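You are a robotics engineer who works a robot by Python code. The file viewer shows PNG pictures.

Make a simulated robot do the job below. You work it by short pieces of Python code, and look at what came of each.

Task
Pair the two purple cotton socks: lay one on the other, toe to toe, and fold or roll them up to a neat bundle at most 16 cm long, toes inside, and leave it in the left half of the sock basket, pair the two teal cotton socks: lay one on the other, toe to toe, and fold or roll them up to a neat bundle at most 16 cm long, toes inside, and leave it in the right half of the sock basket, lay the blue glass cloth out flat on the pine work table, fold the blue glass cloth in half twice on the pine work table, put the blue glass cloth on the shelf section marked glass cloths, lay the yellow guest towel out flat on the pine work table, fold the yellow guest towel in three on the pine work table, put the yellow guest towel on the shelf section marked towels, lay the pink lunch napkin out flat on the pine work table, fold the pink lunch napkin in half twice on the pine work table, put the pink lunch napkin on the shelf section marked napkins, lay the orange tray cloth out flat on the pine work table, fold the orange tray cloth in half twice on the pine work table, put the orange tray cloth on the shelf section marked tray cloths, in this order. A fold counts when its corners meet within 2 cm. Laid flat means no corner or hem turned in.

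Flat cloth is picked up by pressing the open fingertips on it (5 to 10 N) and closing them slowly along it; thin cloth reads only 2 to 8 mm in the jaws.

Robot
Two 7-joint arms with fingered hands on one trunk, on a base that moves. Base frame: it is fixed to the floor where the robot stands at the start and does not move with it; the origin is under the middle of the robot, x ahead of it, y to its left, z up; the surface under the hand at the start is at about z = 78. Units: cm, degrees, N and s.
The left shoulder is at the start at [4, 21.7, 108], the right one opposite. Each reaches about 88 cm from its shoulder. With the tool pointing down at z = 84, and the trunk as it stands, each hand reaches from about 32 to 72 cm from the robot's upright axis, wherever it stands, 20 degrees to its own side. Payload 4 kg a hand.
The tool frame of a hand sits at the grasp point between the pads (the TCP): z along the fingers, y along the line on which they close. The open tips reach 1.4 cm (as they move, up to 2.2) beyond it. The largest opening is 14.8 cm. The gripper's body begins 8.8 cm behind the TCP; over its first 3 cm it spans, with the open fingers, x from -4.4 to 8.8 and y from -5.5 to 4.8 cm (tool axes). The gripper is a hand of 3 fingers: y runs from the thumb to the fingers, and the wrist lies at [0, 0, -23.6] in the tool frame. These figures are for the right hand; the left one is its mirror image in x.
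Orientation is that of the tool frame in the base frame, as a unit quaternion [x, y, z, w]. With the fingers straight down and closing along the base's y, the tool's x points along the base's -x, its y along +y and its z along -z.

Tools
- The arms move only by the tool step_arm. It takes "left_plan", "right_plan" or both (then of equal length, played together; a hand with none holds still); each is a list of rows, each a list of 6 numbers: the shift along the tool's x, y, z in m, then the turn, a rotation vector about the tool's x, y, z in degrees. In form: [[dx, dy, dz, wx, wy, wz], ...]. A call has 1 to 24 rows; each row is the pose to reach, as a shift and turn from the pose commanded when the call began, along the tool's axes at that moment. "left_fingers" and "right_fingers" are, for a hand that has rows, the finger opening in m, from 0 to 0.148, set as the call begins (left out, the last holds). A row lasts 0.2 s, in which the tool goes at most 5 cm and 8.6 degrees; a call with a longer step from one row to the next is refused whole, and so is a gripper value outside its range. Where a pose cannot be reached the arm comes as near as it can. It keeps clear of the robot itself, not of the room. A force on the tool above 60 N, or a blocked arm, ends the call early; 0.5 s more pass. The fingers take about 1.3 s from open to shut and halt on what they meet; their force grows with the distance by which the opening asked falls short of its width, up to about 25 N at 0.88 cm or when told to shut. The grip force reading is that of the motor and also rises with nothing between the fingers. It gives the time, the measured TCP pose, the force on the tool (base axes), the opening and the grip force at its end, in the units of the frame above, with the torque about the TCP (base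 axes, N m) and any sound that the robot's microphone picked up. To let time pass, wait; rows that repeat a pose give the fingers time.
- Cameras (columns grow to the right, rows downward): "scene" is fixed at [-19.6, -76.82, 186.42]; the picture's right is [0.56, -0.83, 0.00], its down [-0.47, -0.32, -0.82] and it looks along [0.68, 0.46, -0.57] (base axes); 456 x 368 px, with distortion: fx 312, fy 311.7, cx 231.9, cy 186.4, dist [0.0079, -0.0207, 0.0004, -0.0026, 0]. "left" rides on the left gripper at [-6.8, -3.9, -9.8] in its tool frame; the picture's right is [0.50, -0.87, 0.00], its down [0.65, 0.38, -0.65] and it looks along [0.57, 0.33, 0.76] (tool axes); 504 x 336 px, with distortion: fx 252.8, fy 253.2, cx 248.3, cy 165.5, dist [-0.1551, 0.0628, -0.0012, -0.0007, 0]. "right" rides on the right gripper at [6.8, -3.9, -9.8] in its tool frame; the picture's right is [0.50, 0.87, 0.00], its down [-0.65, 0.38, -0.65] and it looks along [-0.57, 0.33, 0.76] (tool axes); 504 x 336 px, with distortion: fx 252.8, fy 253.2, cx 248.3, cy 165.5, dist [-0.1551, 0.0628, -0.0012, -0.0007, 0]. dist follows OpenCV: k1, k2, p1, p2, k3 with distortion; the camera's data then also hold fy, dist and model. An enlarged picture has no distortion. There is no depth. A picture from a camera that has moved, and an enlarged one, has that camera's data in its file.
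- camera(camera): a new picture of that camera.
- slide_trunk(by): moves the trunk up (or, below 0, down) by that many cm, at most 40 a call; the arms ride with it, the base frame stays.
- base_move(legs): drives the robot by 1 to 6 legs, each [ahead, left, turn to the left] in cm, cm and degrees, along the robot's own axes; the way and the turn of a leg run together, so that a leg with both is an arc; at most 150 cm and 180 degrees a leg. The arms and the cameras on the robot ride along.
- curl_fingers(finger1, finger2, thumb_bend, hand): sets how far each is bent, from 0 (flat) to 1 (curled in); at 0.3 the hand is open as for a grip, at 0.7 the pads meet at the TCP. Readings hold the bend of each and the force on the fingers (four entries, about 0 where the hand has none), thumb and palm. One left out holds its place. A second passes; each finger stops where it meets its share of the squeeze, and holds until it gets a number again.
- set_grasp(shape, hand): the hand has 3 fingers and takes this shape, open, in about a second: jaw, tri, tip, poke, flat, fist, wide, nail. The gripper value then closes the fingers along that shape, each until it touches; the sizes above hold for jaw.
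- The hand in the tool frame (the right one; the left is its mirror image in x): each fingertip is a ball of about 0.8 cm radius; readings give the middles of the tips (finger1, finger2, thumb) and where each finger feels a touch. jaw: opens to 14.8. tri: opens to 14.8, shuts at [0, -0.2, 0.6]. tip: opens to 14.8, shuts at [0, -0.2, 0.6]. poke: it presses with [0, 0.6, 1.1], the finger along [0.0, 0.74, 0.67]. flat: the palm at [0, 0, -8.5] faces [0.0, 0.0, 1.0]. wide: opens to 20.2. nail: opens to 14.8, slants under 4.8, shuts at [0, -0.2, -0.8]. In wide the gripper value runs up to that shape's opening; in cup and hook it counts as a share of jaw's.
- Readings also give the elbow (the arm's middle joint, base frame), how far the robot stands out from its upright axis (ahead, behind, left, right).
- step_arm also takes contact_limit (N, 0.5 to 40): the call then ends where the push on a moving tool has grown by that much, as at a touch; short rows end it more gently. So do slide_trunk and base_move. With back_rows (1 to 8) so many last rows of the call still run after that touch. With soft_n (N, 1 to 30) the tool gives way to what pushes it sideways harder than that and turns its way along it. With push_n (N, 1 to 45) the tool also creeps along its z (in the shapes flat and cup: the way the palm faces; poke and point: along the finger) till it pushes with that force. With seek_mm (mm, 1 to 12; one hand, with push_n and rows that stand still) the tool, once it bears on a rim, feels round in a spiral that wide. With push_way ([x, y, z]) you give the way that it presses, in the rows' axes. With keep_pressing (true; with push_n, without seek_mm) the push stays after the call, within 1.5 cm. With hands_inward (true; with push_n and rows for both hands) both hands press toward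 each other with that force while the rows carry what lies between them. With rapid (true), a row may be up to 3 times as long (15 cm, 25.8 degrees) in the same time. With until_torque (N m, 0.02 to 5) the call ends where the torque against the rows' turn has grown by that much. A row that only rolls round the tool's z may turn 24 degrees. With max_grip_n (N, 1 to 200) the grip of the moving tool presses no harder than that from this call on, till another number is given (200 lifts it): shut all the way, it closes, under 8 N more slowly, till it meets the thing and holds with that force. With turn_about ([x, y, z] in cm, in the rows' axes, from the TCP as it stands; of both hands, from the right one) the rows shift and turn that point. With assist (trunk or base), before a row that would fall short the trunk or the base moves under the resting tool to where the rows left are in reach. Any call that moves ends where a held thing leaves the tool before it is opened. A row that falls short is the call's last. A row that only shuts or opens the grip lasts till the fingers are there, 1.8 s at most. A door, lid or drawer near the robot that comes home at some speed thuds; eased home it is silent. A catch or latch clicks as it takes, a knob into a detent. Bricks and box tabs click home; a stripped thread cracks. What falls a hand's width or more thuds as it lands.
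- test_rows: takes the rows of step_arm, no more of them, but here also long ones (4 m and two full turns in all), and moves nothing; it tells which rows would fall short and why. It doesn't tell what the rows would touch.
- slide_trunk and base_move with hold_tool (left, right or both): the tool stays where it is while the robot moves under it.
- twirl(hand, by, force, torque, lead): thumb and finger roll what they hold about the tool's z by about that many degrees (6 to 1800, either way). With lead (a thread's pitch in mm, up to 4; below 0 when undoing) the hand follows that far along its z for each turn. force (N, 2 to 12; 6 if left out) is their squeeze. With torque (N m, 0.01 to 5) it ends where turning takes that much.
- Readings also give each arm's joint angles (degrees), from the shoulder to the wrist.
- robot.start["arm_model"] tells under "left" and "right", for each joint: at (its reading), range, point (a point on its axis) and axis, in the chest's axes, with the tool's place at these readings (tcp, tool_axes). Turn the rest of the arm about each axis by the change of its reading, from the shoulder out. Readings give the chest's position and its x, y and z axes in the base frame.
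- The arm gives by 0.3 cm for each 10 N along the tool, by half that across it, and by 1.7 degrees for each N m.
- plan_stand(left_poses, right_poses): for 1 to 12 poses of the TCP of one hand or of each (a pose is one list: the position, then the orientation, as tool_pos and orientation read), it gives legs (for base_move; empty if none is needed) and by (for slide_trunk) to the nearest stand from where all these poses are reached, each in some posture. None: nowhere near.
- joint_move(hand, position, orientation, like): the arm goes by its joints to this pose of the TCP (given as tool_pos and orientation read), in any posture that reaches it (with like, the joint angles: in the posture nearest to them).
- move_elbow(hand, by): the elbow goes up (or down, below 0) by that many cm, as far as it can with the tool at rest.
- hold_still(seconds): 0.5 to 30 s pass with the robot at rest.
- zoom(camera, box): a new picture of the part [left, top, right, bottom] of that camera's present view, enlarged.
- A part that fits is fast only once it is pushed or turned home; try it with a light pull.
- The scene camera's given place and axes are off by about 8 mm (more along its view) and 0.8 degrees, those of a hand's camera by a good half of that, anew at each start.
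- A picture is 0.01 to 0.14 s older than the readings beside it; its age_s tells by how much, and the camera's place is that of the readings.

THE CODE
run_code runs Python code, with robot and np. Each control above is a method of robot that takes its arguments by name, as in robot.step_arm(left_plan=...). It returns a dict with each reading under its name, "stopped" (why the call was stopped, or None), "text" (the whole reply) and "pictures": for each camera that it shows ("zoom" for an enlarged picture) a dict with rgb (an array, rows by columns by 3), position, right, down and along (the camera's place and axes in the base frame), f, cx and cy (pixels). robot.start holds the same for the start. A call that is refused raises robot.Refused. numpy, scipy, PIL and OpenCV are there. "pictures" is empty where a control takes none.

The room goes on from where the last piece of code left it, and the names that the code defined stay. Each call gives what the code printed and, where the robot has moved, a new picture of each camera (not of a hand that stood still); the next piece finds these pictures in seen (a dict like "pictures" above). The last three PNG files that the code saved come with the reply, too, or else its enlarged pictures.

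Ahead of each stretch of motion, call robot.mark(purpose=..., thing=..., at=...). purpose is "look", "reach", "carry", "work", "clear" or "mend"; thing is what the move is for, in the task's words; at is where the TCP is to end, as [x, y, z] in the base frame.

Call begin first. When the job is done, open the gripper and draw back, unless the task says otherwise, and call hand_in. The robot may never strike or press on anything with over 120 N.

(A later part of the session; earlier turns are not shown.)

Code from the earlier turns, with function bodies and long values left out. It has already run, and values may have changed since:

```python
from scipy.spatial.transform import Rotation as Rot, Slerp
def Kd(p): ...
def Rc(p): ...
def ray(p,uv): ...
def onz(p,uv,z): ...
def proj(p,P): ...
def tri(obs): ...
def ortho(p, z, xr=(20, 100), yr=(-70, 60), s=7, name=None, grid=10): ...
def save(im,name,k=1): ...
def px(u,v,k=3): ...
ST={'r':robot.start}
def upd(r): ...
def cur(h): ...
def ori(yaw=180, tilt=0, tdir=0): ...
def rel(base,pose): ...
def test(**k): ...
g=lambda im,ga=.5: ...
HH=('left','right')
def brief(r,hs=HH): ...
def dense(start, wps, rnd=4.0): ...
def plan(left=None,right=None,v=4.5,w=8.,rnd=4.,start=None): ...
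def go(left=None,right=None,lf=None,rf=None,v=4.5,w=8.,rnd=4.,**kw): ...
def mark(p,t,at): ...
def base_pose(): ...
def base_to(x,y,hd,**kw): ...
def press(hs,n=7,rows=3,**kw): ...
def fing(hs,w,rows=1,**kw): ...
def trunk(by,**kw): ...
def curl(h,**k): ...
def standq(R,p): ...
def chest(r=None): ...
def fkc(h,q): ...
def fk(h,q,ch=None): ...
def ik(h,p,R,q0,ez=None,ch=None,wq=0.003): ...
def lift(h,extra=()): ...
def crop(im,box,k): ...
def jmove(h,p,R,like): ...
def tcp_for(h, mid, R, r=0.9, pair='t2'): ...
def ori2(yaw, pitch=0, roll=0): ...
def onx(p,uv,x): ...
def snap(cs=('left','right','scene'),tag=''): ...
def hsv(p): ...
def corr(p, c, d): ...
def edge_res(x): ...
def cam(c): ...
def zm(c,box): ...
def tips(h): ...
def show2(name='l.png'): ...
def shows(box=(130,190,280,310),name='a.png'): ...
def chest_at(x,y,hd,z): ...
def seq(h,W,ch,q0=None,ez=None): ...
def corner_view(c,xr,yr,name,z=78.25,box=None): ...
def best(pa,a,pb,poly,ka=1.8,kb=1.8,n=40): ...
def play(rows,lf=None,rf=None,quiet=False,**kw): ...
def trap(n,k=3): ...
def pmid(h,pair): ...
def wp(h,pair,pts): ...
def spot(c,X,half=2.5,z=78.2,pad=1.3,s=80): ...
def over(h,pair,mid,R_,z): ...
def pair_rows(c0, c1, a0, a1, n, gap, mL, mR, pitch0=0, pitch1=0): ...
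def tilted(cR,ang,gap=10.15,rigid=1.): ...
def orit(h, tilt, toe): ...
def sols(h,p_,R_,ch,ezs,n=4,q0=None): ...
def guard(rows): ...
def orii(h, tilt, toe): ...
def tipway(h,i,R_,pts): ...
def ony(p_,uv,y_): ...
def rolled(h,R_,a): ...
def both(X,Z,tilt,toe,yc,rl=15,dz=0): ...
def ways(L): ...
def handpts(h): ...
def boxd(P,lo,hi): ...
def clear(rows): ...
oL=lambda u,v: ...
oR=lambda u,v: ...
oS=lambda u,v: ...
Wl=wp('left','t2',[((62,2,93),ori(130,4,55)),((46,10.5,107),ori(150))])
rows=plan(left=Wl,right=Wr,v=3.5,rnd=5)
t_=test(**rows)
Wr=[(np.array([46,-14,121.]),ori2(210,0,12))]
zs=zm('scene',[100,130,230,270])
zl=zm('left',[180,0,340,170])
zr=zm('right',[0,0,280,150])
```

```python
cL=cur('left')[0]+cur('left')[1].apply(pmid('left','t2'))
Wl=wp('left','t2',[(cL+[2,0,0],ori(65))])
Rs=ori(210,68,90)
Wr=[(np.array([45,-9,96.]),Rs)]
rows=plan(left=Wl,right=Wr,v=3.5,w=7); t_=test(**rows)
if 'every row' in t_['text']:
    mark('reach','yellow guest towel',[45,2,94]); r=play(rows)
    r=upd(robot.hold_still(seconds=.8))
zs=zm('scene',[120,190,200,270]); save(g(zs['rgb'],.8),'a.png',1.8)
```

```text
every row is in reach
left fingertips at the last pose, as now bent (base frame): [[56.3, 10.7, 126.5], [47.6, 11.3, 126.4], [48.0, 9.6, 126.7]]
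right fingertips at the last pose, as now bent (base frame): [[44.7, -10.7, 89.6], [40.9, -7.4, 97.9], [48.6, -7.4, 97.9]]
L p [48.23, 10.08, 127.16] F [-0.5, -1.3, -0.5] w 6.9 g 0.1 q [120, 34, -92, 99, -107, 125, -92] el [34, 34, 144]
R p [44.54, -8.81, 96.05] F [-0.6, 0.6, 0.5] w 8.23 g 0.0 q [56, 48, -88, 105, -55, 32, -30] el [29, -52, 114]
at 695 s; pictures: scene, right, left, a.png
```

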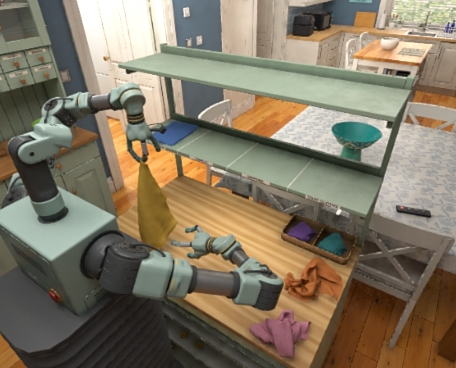

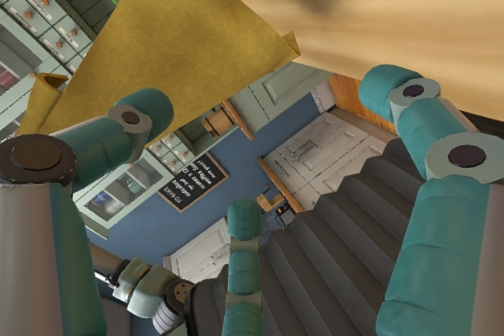

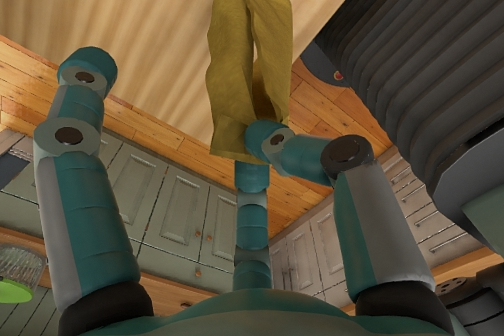

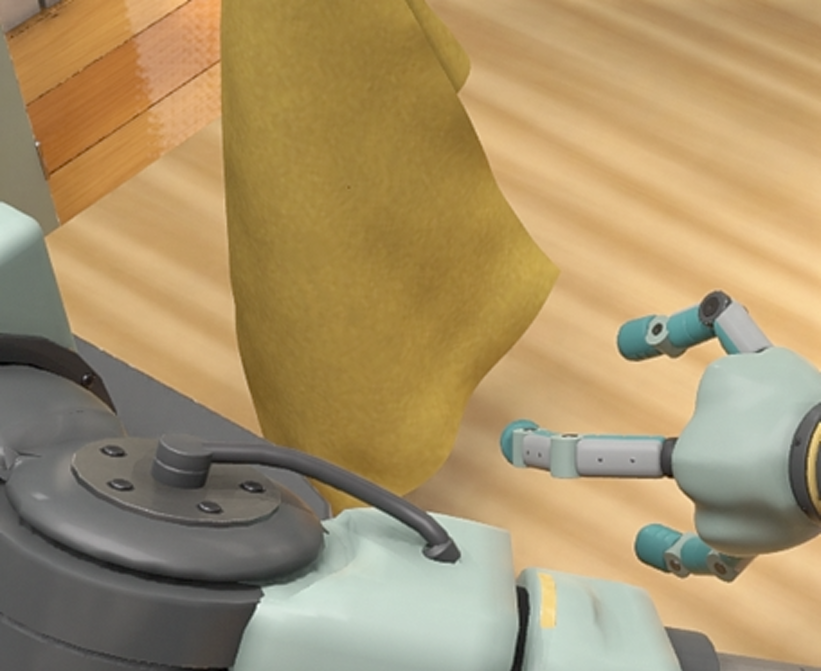

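```python
pr=cam('right'); pl=cam('left')
uv=px(559,270,1.8)
for zz in (86,88,90,92,94,96,98):
    X=onz(zs,[uv],zz)[0]; print(X.round(1),proj(pr,X).round(0),proj(pl,X).round(0))
poly=[(60*1.8,95*1.8),(75*1.8,73*1.8),(105*1.8,35*1.8),(135*1.8,0)]
for s_ in [(405,0),(458,92),(490,165),(520,225)]:
    print(best(zs,s_,pr,poly,1.8,1.8))
save(g(pr['rgb'],.6),'a.png',1.8)
zl=zm('left',[180,0,340,170]); save(g(zl['rgb'],.6),'b.png',1.8)
```

```text
[60.   9.4 86. ] [[ 169. -161.]] [[195. -33.]]
[58.4  7.7 88. ] [[ 166. -122.]] [[206. -37.]]
[56.8  6.  90. ] [[162. -86.]] [[219. -41.]]
[55.2  4.3 92. ] [[156. -52.]] [[233. -45.]]
[53.6  2.5 94. ] [[149. -18.]] [[249. -50.]]
[52.   0.8 96. ] [[141.  19.]] [[267. -55.]]
[50.5 -0.9 98. ] [[132.  60.]] [[286. -61.]]
(array([ 52.68,  10.79, 108.09]), 1.01, array([108., 171.]))
(array([ 51.78,   5.91, 105.64]), 0.09, array([108., 171.]))
(array([ 52.71,   5.44, 100.53]), 0.01, array([170.,  88.]))
(array([53.36,  4.65, 96.37]), 0.01, array([229.,  16.]))
at 696 s; pictures: a.png, b.png
```

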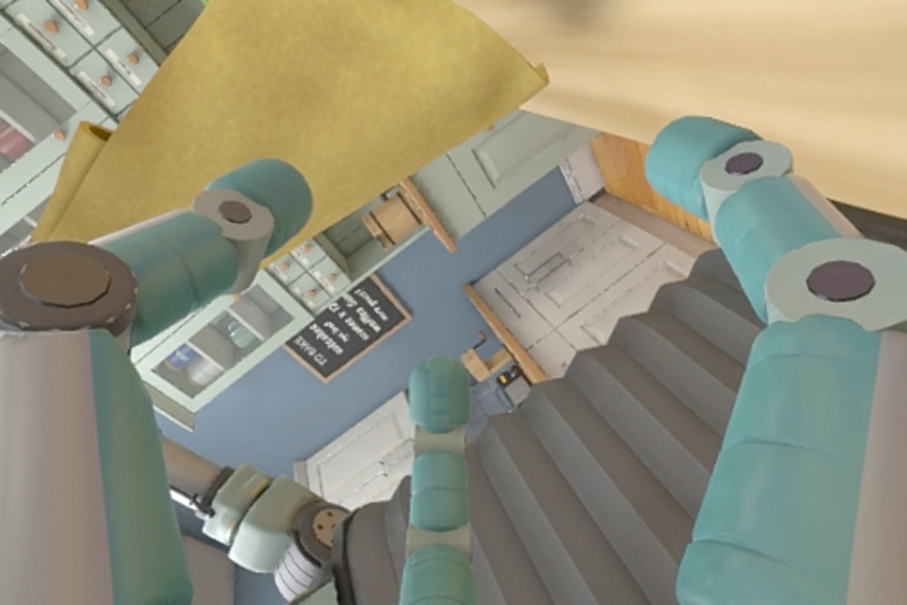

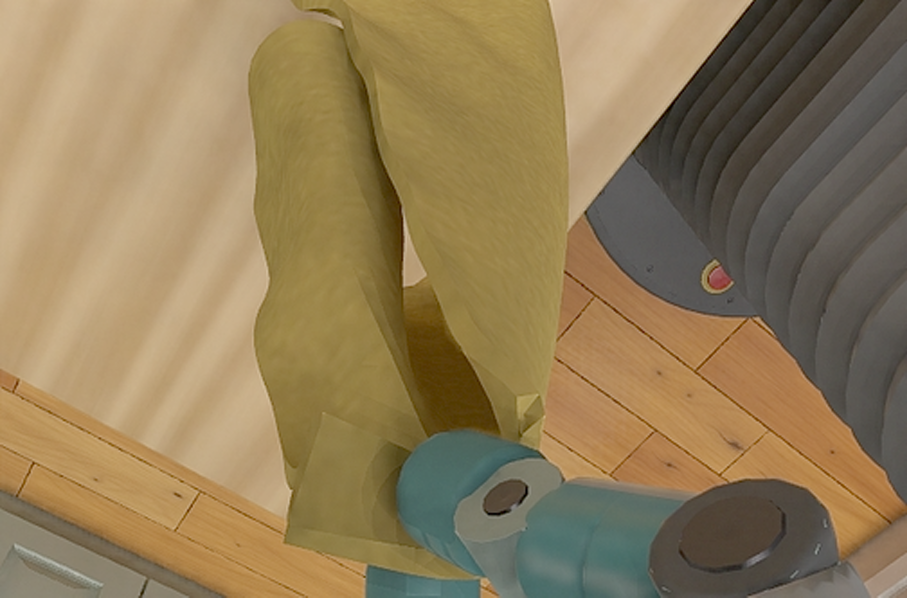

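```python
Wl=wp('left','t2',[((41,12,126.5),ori(25))])
Rs=Rot.from_euler('z',32,degrees=True)*ori(210,68,90)
Wr=[(np.array([51,-5,95.]),Rs)]
rows=plan(left=Wl,right=Wr,v=2.5,w=6); t_=test(**rows)
if 'every row' in t_['text']:
    r=play(rows)
    r=upd(robot.hold_still(seconds=1.0))
zs=zm('scene',[115,195,195,275]); save(g(zs['rgb'],.8),'a.png',1.8)
pr=cam('right'); save(g(pr['rgb'],.6),'b.png',1.8)
```

```text
every row is in reach
left fingertips at the last pose, as now bent (base frame): [[47.7, 6.5, 126.4], [41.2, 12.7, 126.3], [40.7, 11.1, 126.6]]
right fingertips at the last pose, as now bent (base frame): [[52.2, -6.6, 88.6], [47.1, -5.8, 96.9], [53.7, -1.7, 96.9]]
L p [41.03, 11.27, 126.95] F [0.4, 0.5, -0.4] w 6.85 g 0.0 q [123, 40, -90, 114, -100, 123, -121] el [32, 37, 145]
R p [51.18, -4.94, 95.06] F [0.6, 0.2, 0.2] w 8.23 g 0.0 q [67, 18, -92, 51, -60, 95, -77] el [40, -36, 115]
at 701 s; pictures: scene, right, left, a.png, b.png
```

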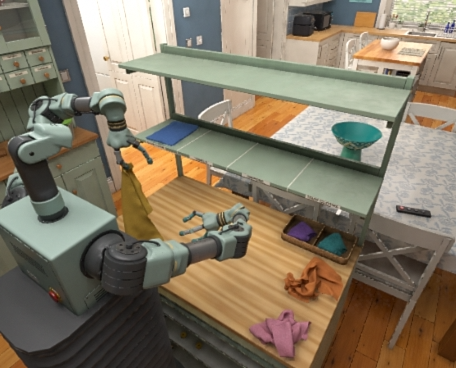

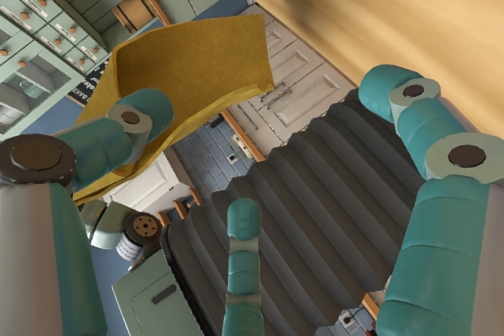

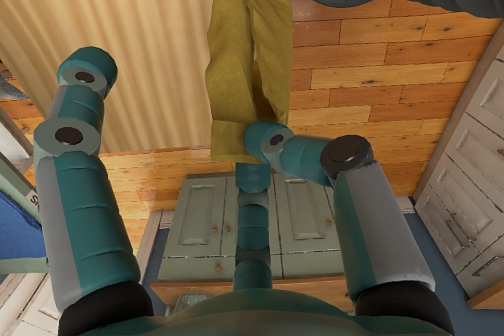

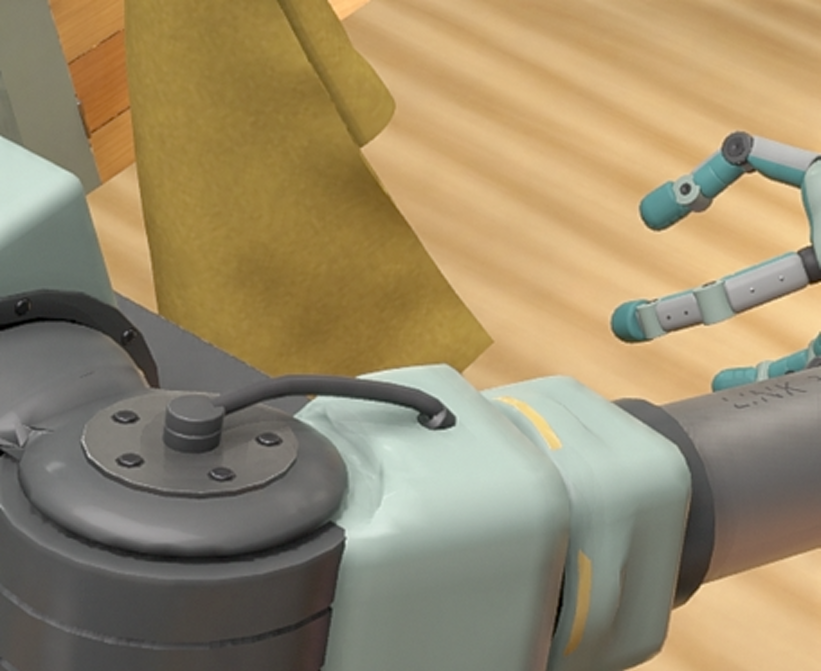

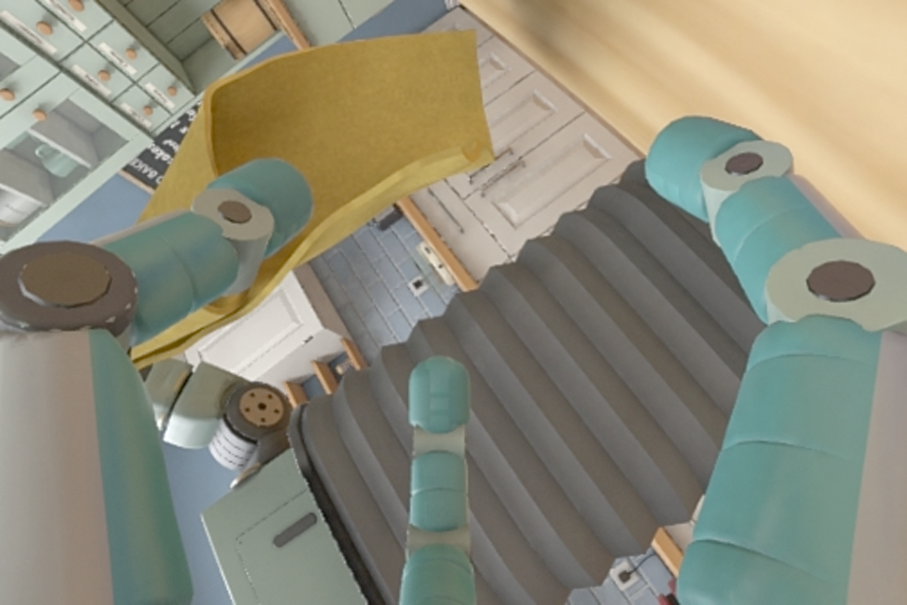

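```python
zr=zm('right',[170,0,300,130]); save(g(zr['rgb'],.6),'a.png',1.8)
print(best(zs,(493,342),pr,[(475,30),(493,160),(420,175),(340,230),(290,275)],1.8,1.8))
poly=[(493,160),(470,152),(420,170),(375,195),(340,228),(290,272),(230,315),(135,362)]
for s_ in [(470,308),(440,265),(400,205),(362,148),(320,70)]:
    print(best(zs,s_,pr,poly,1.8,1.8))
```

```text
(array([45.22,  2.56, 92.58]), 0.01, array([429., 173.]))
(array([44.97,  3.52, 94.66]), 0.01, array([384., 190.]))
(array([44.04,  3.97, 98.09]), 0.01, array([331., 236.]))
(array([ 42.95,   4.64, 102.55]), 0.01, array([268., 287.]))
(array([ 42.18,   5.56, 106.27]), 0.0, array([220., 320.]))
(array([ 41.8 ,   6.87, 110.72]), 0.01, array([162., 349.]))
at 703 s; pictures: a.png
```

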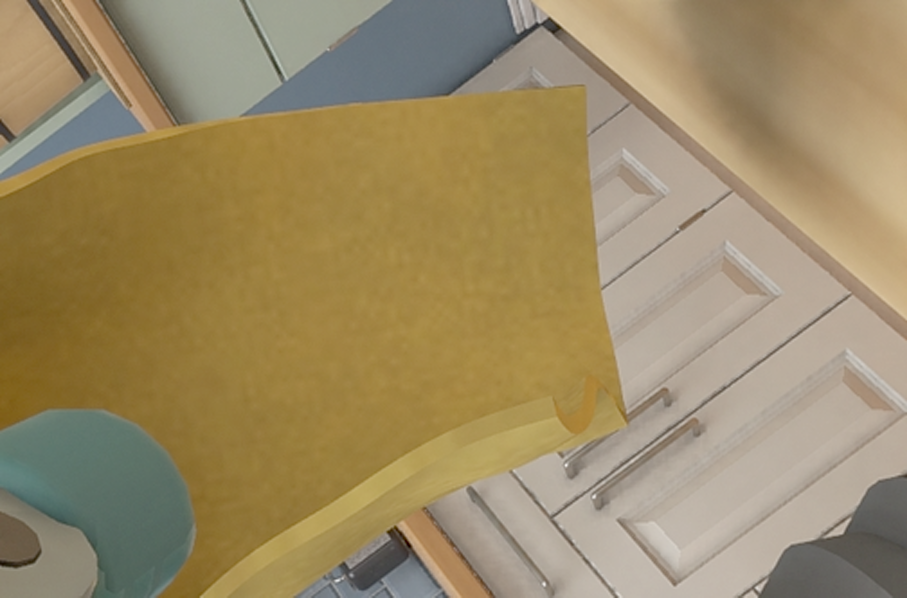

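```python
B,e=tri([(zs,px(493,342,1.8)),(zr,px(553,402,1.8))]); print(B.round(2),e)
rv=B-zr['position']; print('ray',(rv/np.linalg.norm(rv)).round(2),np.degrees(np.arctan2(rv[1],rv[0])))
for s_ in [(478,354),(462,368)]:
    print('short',best(zs,s_,zr,[(553,402),(560,422),(575,432),(590,415),(592,380),(625,420)],1.8,1.8))
for s_ in [(470,308),(440,265),(400,205)]:
    print('long',best(zs,s_,zr,[(553,402),(480,418),(410,452),(330,505),(250,555),(205,597)],1.8,1.8))
```

```text
[45.52  2.73 91.33] [0.7361728795761865, 0.7361728795762075]
ray [-0.77  0.61 -0.18] 141.68571632222412
short (array([44.76,  3.18, 91.04]), 0.6, array([553., 402.]))
short (array([43.93,  3.66, 90.71]), 0.42, array([553., 402.]))
long (array([45.05,  3.61, 94.58]), 0.01, array([363., 483.]))
long (array([44.36,  4.39, 97.64]), 0.0, array([238., 566.]))
long (array([43.65,  5.86, 99.79]), 1.25, array([205., 597.]))
at 703 s; pictures: none, as the robot has not moved
```

```python
zs=zm('scene',[140,215,180,250]); save(g(zs['rgb'],.8),'a.png',1.8)
zr=zm('right',[205,65,285,125]); save(g(zr['rgb'],.6),'b.png',1.8)
```

```text
at 705 s; pictures: a.png, b.png
```

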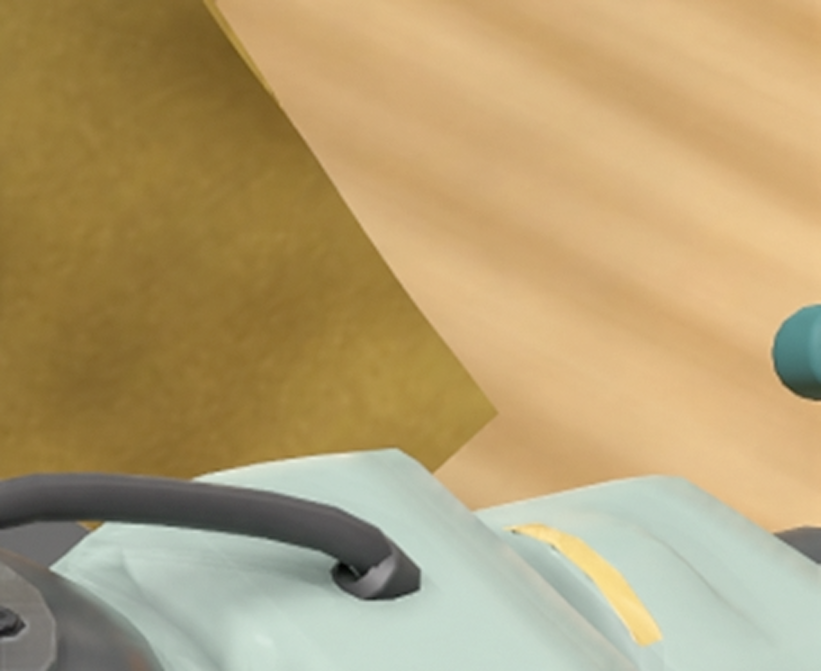

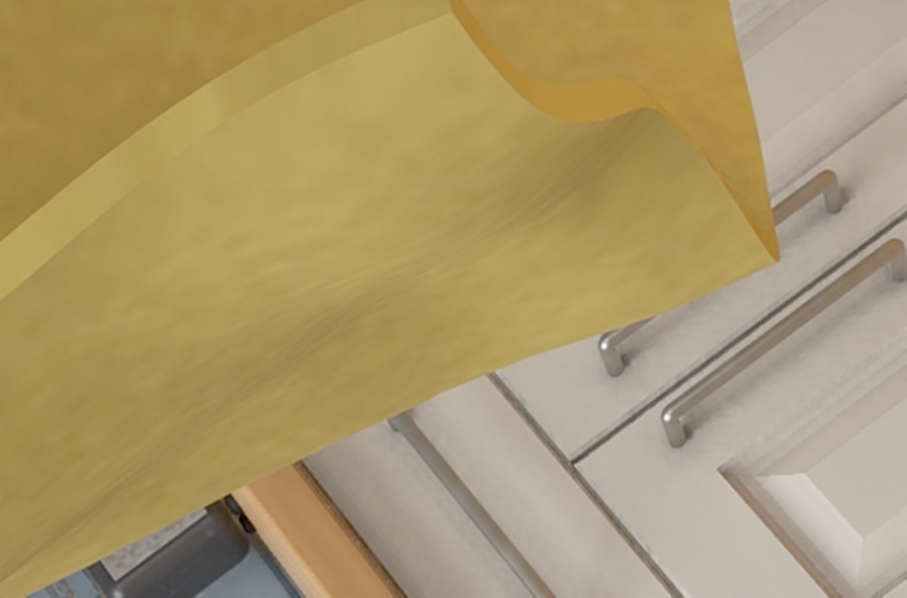

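```python
r=upd(robot.hold_still(seconds=2.0))
zs=zm('scene',[140,215,180,250]); zr=zm('right',[185,35,295,125]); zr2=zm('right',[185,35,295,125])
save(g(zs['rgb'],.8),'a.png',1.8); save(g(zr['rgb'],.6),'b.png',1.8)
print(np.abs(zr['rgb'].astype(int)-zr2['rgb']).mean())
```

```text
1.8247334576400842
at 707 s; pictures: scene, a.png, b.png
```

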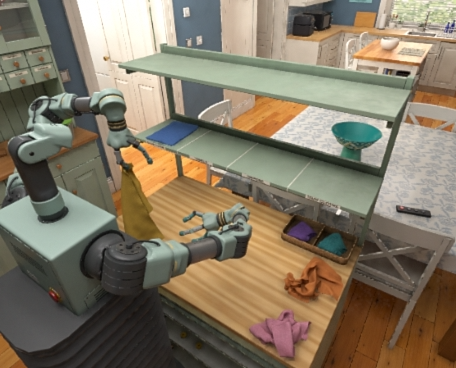

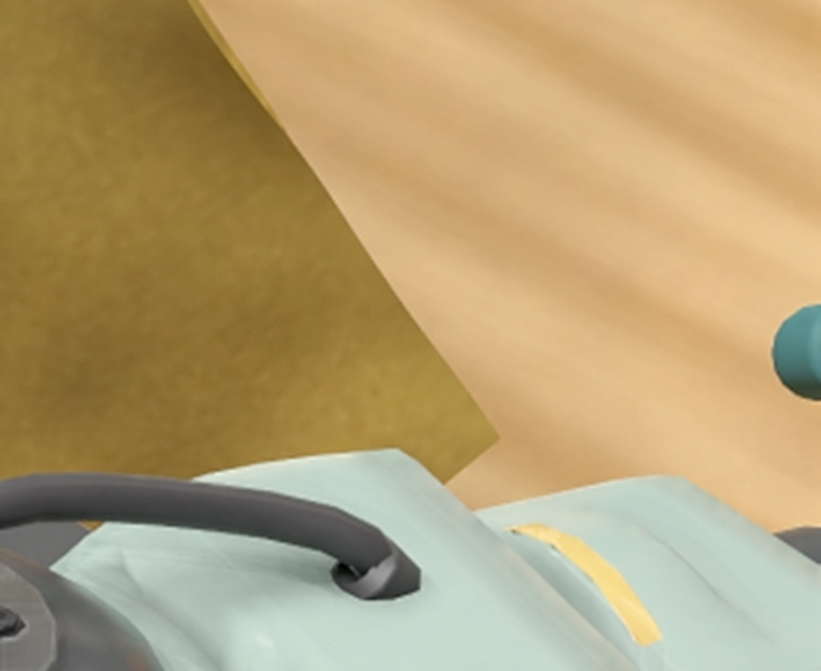

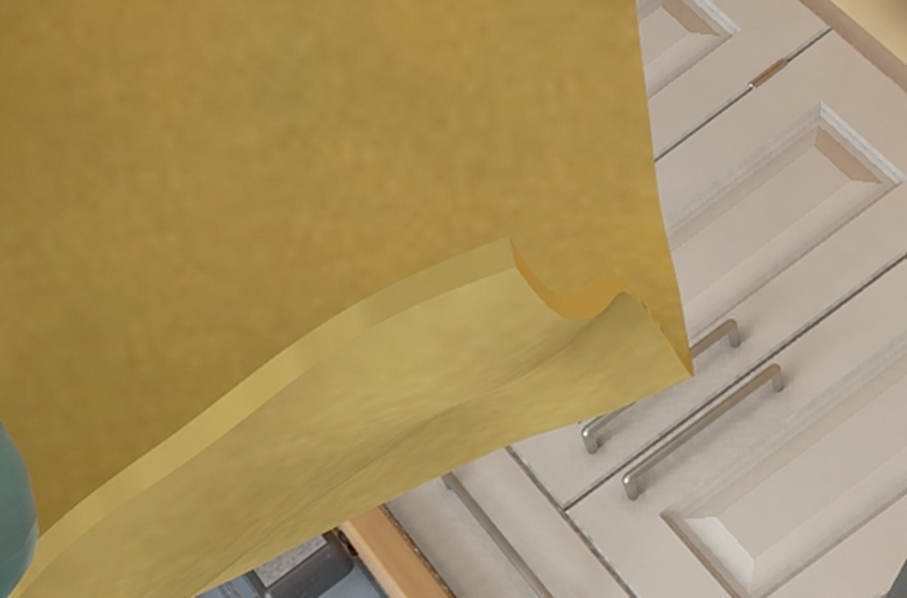

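```python
B,e=tri([(zs,px(500,437,1.8)),(zr,px(514,262,1.8))]); print(B.round(2),e)
for s_ in [(472,461),(446,482)]:
    print('short',best(zs,s_,zr,[(514,262),(540,300),(570,320),(600,310),(625,292)],1.8,1.8))
for s_ in [(440,355),(380,272),(290,135)]:
    print('long',best(zs,s_,zr,[(514,262),(430,292),(340,342),(260,402),(160,480),(20,597)],1.8,1.8))
```

```text
[45.62  3.48 90.65] [0.04329414902888949, 0.04329414902891853]
short (array([44.76,  3.52, 90.53]), 0.0, array([538., 297.]))
short (array([44.1 ,  3.74, 90.31]), 0.0, array([553., 309.]))
long (array([45.23,  4.49, 92.93]), 0.0, array([347., 338.]))
long (array([44.54,  5.08, 95.68]), 0.01, array([186., 460.]))
long (array([43.62,  6.09, 99.29]), 0.49, array([ 20., 597.]))
at 707 s; pictures: none, as the robot has not moved
```

```python
G=np.array([43.1,4.8,92.1]); Rs=Rot.from_euler('z',45,degrees=True)*ori(210,72,90); mc=np.array([-.3,-.25,.5])
Wr=[(G+np.array([6.5,-2.8,.3])-Rs.apply(mc),Rs),(G-Rs.apply(mc),Rs)]
rows=plan(right=Wr,v=2.2,rnd=2); t_=test(**rows)
if 'every row' in t_['text']:
    mark('reach','yellow guest towel',Wr[-1][0]); r=play(rows); print(tips('right').round(1))
    save(g(cam('right')['rgb'],.6),'a.png',1.6)
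```

```text
right hand would fall short: row 3, 4, 5 (row 3: the arm is stretched; short by 0.6 cm and 1.0 degrees; another posture of the arm reaches the last pose; with assist the robot looks for a place from which the rows are in reach)
right fingertips at the last pose, as now bent (base frame): [[44.6, 3.3, 85.3], [39.9, 2.5, 93.8], [45.3, 7.9, 93.8]]
at 707 s; pictures: scene
```

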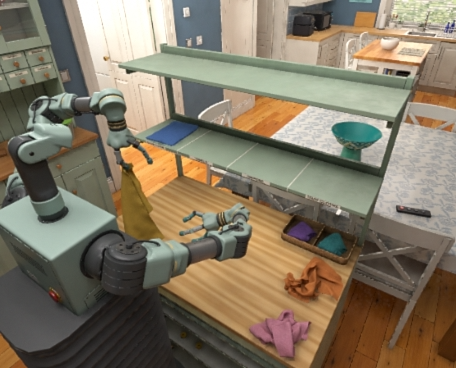

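```python
Rs=Rot.from_euler('z',38,degrees=True)*ori(210,68,90)
Wr=[(G+np.array([4.8,-2.8,.3])-Rs.apply(mc),Rs),(G-Rs.apply(mc),Rs)]
rows=plan(right=Wr,v=2.2,rnd=2); t_=test(**rows)
if 'every row' in t_['text']:
    mark('reach','yellow guest towel',Wr[-1][0]); r=play(rows); print(tips('right').round(1))
    save(g(cam('right')['rgb'],.6),'a.png',1.6)
```

```text
every row is in reach
right fingertips at the last pose, as now bent (base frame): [[44.7, 2.7, 85.4], [39.5, 3.0, 93.7], [45.7, 7.7, 93.7]]
R p [43.35, 4.13, 91.88] F [0.1, 0.9, -0.7] w 8.23 g 0.1 q [62, 12, -92, 61, -62, 82, -67] el [39, -32, 111]
[[44.5  2.6 85.5]
 [39.4  2.9 93.7]
 [45.5  7.7 93.7]]
at 710 s; pictures: scene, right, a.png
```

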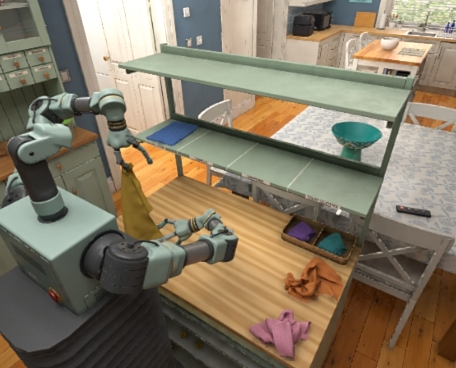

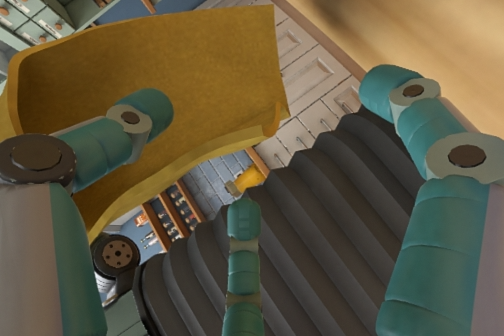

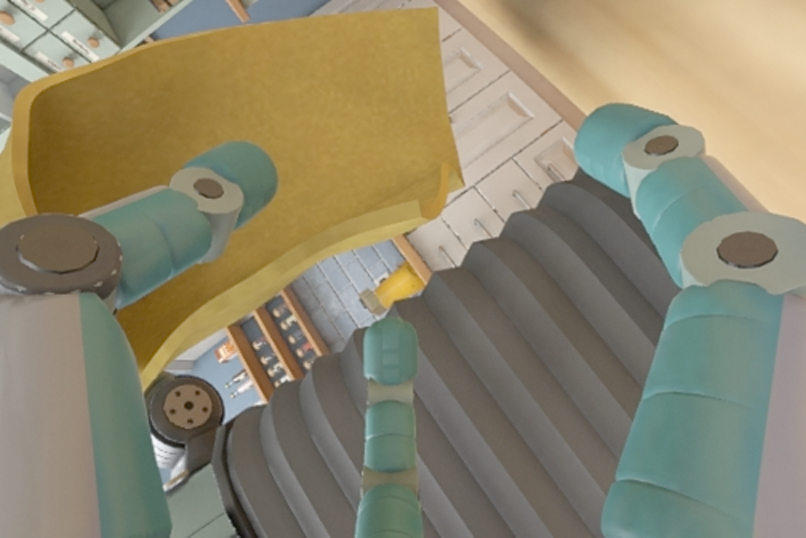

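```python
zs=zm('scene',[145,215,185,250]); pr=cam('right'); save(g(zs['rgb'],.8),'a.png',1.8); save(g(pr['rgb'],.6),'b.png',1.8)
print(proj(pr,[B,G]).round(0)*1.8,proj(zs,[B,G]).round(0)*1.8)
```

```text
[[480.6 239.4]
 [423.  268.2]] [[405.  435.6]
 [273.6 433.8]]
at 710 s; pictures: a.png, b.png
```

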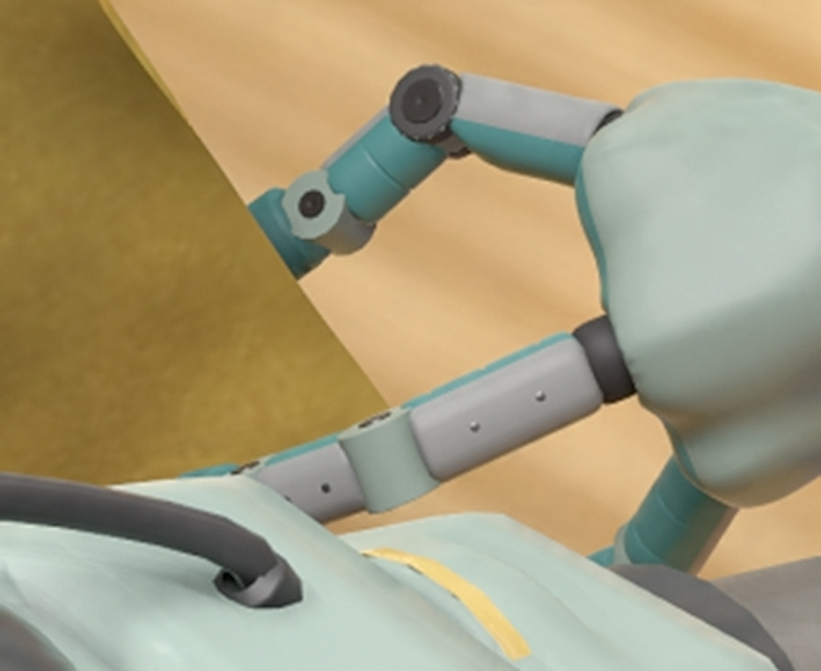

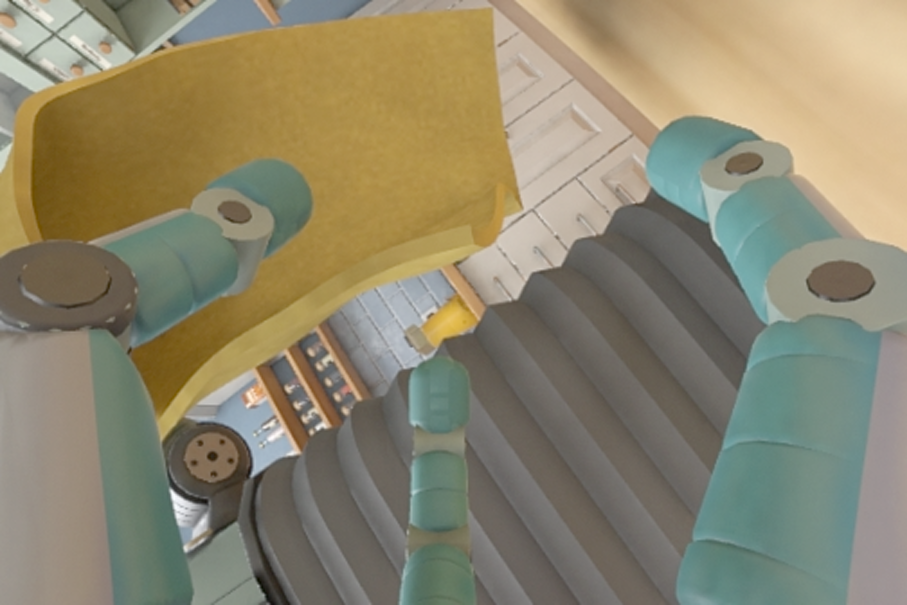

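```python
curl('right',finger2=.745,thumb_bend=.745)
mark('work','yellow guest towel',[44,-23.5,116])
Wl=wp('left','t2',[((42,12,123),ori(85)),((44,11.5,117),ori(150))])
Wr=wp('right','t2',[((44,-9,100),Rot.from_euler('z',15,degrees=True)*ori(210,48,90)),((44,-23.5,117),ori(210))])
rows=plan(left=Wl,right=Wr,v=3,rnd=8)
mL=pmid('left','t2'); mR=pmid('right','t2')
print([round(float(np.linalg.norm(a[0]+a[1].apply(mL)-b[0]-b[1].apply(mR))),1) for a,b in zip(rows['left'],rows['right'])])
t_=test(**rows)
if 'every row' in t_['text']: r=play(rows)
zs=zm('scene',[115,150,235,270]); save(g(zs['rgb'],.8),'a.png',1.8)
```

```text
right bend [0.38, 0.64, 0.69] tips [[5.73, 3.36, 0.58], [-1.66, 0.87, 0.64], [-0.02, -0.54, 0.38]] w 5.47 g 0.2 ff [0.1, 0.1, 0.0, 0.0, 0.0, 0.0] F [-0.3, -0.9, 0.7] None
[34.4, 33.5, 32.8, 32.1, 31.6, 31.1, 30.7, 30.3, 30.0, 29.8, 29.8, 30.1, 30.6, 31.5, 32.7, 34.2, 35.0]
every row is in reach
left fingertips at the last pose, as now bent (base frame): [[44.6, 20.0, 116.9], [43.3, 11.1, 116.9], [44.8, 11.7, 117.3]]
right fingertips at the last pose, as now bent (base frame): [[44.5, -30.7, 117.0], [43.0, -23.2, 117.0], [44.7, -23.8, 117.3]]
L p [44.59, 11.85, 117.63] F [-0.3, -0.6, 1.1] w 6.89 g 0.1 q [102, 42, -81, 117, -118, 125, 3] el [35, 38, 136]
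R p [44.59, -23.98, 117.64] F [-0.6, -0.8, 0.3] w 5.38 g 0.1 q [128, 39, -117, 118, -92, 92, 12] el [32, -49, 146]
at 716 s; pictures: scene, right, left, a.png
```

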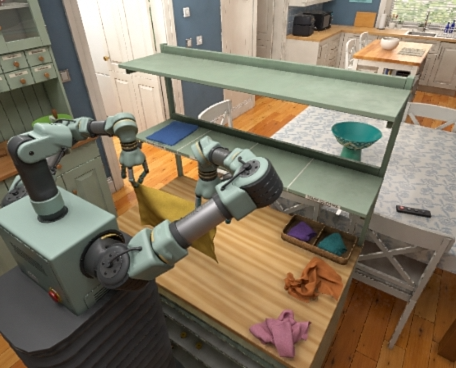

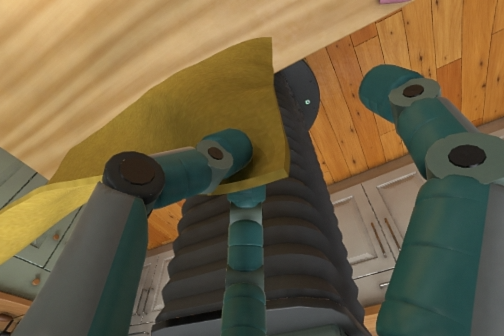

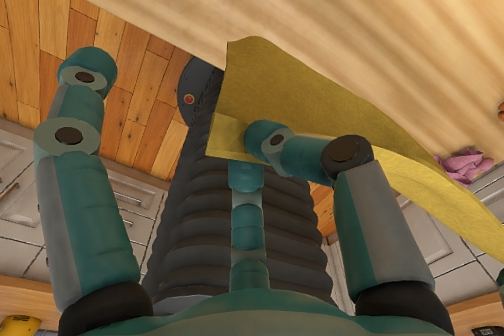

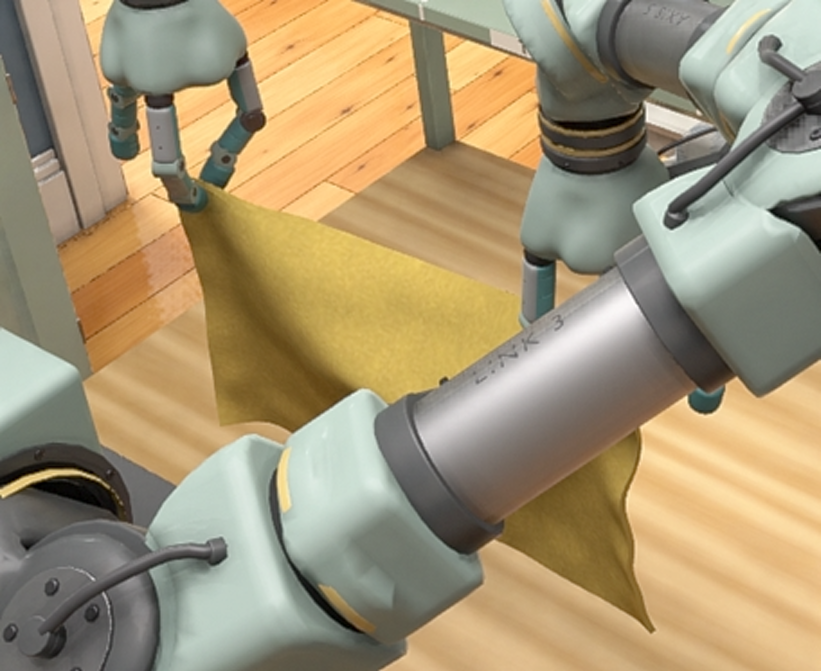

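```python
mark('work','yellow guest towel',[62.5,-24,80.5])
trunk(114.5-ST['r']['chest position'][2])
mL=pmid('left','t2'); mR=pmid('right','t2')
def symw(pts,gap,yc):
    return dict(left=wp('left','t2',[((x_,yc+gap/2,z_),ori2(150,pt)) for x_,z_,pt in pts]),right=wp('right','t2',[((x_,yc-gap/2,z_),ori2(210,pt)) for x_,z_,pt in pts]))
W_=symw([(38.5,103,0),(40,100.3,2),(51,90,8),(62.3,80.2,14)],35.5,-6)
rows=plan(**W_,v=2.4,rnd=1.5); t_=test(**rows)
if 'every row' in t_['text']: r=play(rows)
zs=zm('scene',[140,215,250,305]); save(g(zs['rgb'],.8),'a.png',1.8)
```

```text
chest [3.21, -5.86, 114.3] None
every row is in reach
left fingertips at the last pose, as now bent (base frame): [[63.0, 20.3, 80.2], [61.6, 11.7, 79.7], [63.2, 11.9, 80.5]]
right fingertips at the last pose, as now bent (base frame): [[62.7, -30.9, 80.0], [61.5, -23.7, 79.7], [63.0, -24.0, 80.3]]
L p [62.66, 11.92, 80.77] F [-0.4, 0.3, -0.1] w 6.9 g 0.0 q [77, 32, -88, 87, -140, 91, 0] el [38, 33, 107]
R p [62.5, -24.34, 80.6] F [-0.3, -0.3, 0.7] w 5.38 g 0.1 q [96, 29, -122, 88, -114, 64, 15] el [40, -43, 117]
at 723 s; pictures: scene, right, left, a.png
```

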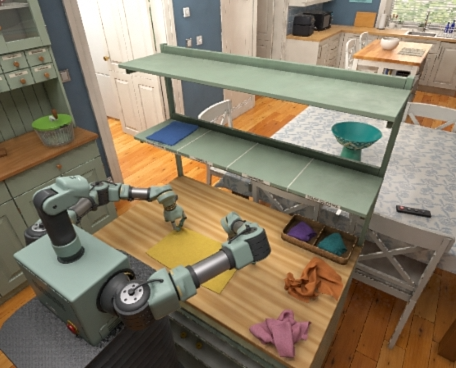

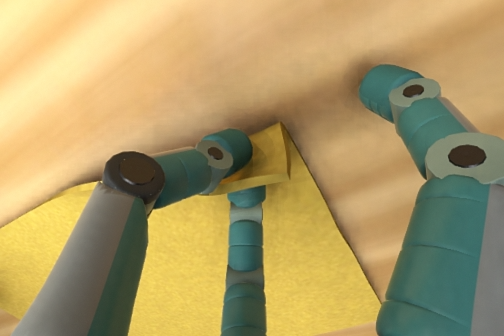

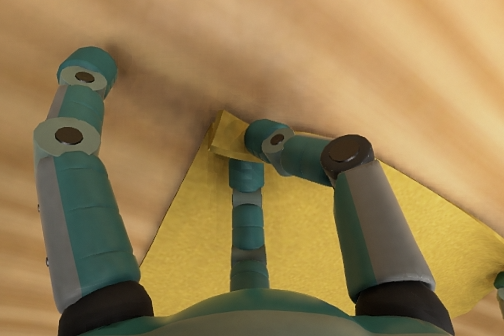

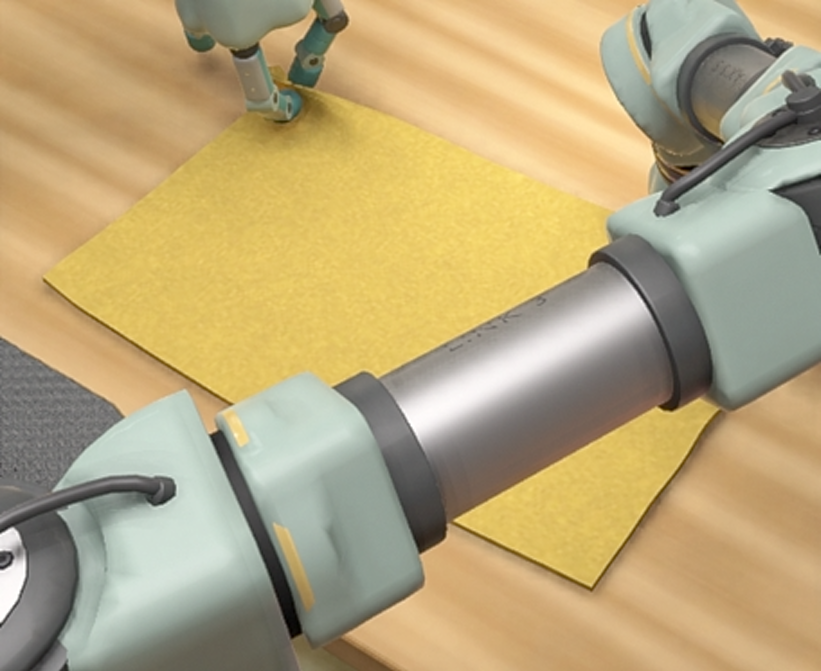

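```python
mark('clear','yellow guest towel',[63,-24,86])
for h in HH: curl(h,thumb_bend=.5)
```

```text
left bend [0.3, 0.74, 0.52] tips [[-7.06, 4.01, 0.58], [0.11, 0.01, 0.13], [-0.02, -4.11, 0.56]] w 9.36 g 0.1 ff [0.0, 0.0, 0.1, 0.1, 0.1, 0.1] F [-0.1, -0.5, -0.8] None
right bend [0.38, 0.74, 0.51] tips [[5.73, 3.36, 0.58], [-0.06, 0.09, 0.07], [-0.01, -4.28, 0.56]] w 8.1 g 0.0 ff [0.0, 0.1, 0.0, 0.0, 0.0, 0.0] F [-0.6, -0.7, 0.8] None
at 726 s; pictures: scene, right, left
```

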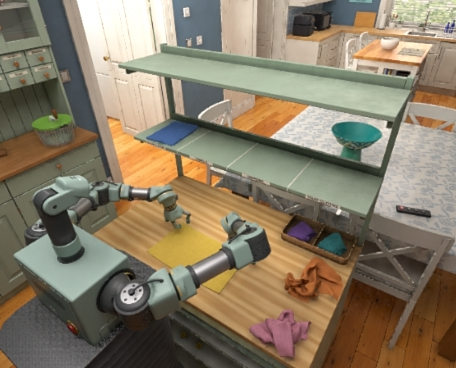

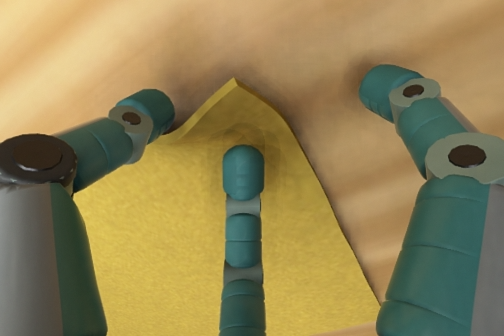

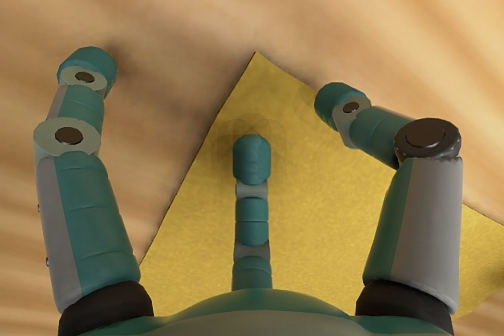

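```python
pr_,Rr_=cur('right'); pl_,Rl_=cur('left')
Wr=[(pr_+[1.5,-.3,-.4],Rr_),(pr_+[3.2,-.6,-.3],Rr_),(pr_+[3.2,-.6,4],Rr_),(np.array([50,-22,94.]),ori(170))]
Wl=[(pl_+[0,0,1],Rl_),(pl_+[0,0,3],Rl_),(pl_+[-1,0,6],Rl_),(np.array([59,8,94.]),ori(90))]
rows=plan(left=Wl,right=Wr,v=3,rnd=1.2); t_=test(**rows)
if 'every row' in t_['text']: r=play(rows)
zs=zm('scene',[140,215,250,305]); save(g(zs['rgb'],.8),'a.png',1.8)
```

```text
every row is in reach
left fingertips at the last pose, as now bent (base frame): [[66.2, 12.2, 93.4], [59.0, 8.2, 93.9], [59.1, 3.7, 93.4]]
right fingertips at the last pose, as now bent (base frame): [[45.7, -27.0, 93.3], [49.9, -21.8, 93.8], [54.4, -22.7, 93.4]]
L p [59.07, 8.19, 93.78] F [0.2, -0.6, 0.3] w 9.59 g 0.0 q [98, 27, -97, 83, -116, 106, -68] el [40, 29, 119]
R p [49.78, -21.75, 94.02] F [-0.6, -0.5, 0.2] w 8.23 g 0.2 q [112, 34, -115, 109, -102, 86, 54] el [36, -46, 125]
at 729 s; pictures: scene, right, left, a.png
```

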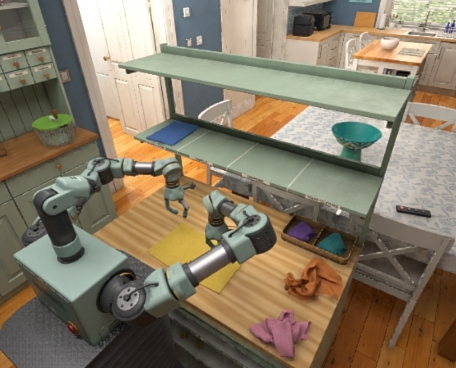

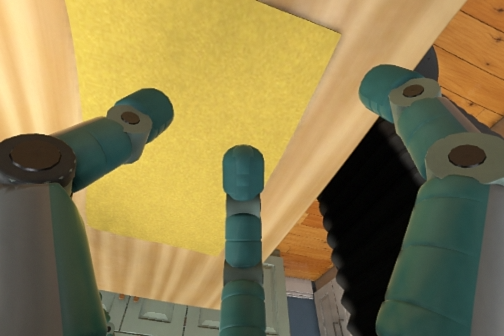

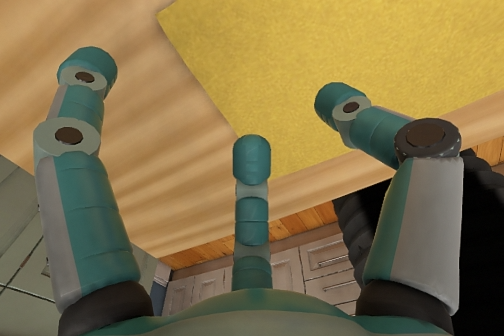

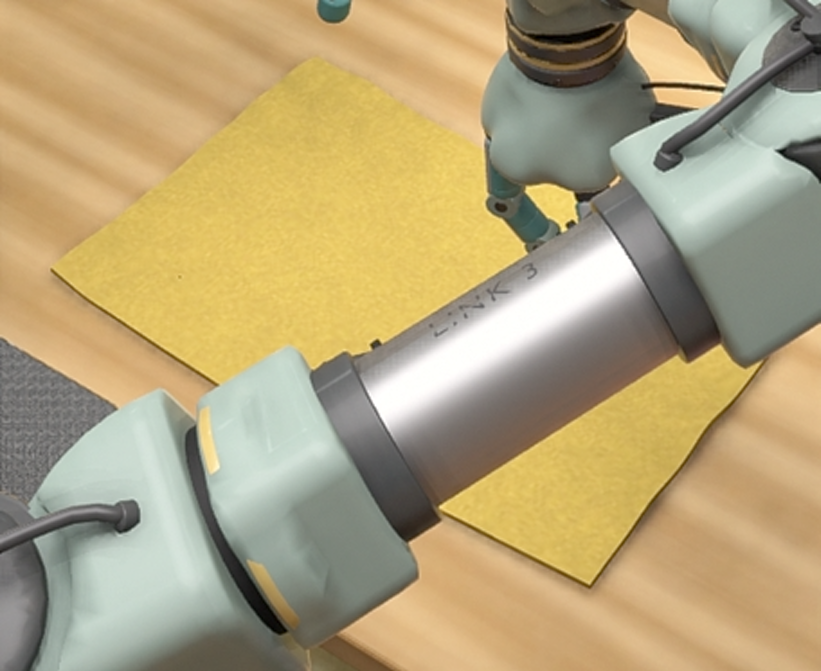

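```python
pl=cam('left'); pr=cam('right')
print('scene',onz(zs,[px(316,57,1.8),px(52,269,1.8),px(592,583,1.8)],78.4).round(2))
print('left A',onz(pl,[[156,13]],78.4).round(2),'right D',onz(pr,[[341,33],[86,227]],78.4).round(2))
Wl=[(np.array([63,0.7,86.]),ori(60))]
Wr=[(np.array([40,0.7,86.]),ori(120))]
rows=plan(left=Wl,right=Wr,v=3.5); t_=test(**rows)
if 'every row' in t_['text']:
    mark('reach','yellow guest towel',[40,.7,79.8]); r=play(rows,lf=5,rf=5)
zs=zm('scene',[140,215,260,305]); save(g(zs['rgb'],.8),'a.png',1.8)
```

```text
scene [[ 67.02  13.73  78.4 ]
 [ 42.94  14.64  78.4 ]
 [ 42.41 -27.26  78.4 ]]
left A [[66.96 13.43 78.4 ]] right D [[ 42.35 -27.24  78.4 ]
 [ 67.19  14.51  78.4 ]]
every row is in reach
left fingertips at the last pose, as now bent (base frame): [[71.2, 0.6, 85.6], [63.0, 0.8, 86.1], [60.8, -3.2, 85.6]]
right fingertips at the last pose, as now bent (base frame): [[33.5, 0.5, 85.3], [40.2, 0.7, 85.8], [42.4, -3.3, 85.3]]
L p [62.91, 0.6, 86.08] F [0.5, -1.0, -0.7] w 4.88 g 0.1 q [90, 12, -101, 64, -114, 96, -98] el [43, 20, 114]
R p [40.08, 0.66, 85.79] F [-0.4, 0.0, 0.6] w 4.95 g 0.1 q [96, 2, -106, 107, -114, 87, 139] el [44, -26, 118]
at 732 s; pictures: scene, right, left, a.png
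```

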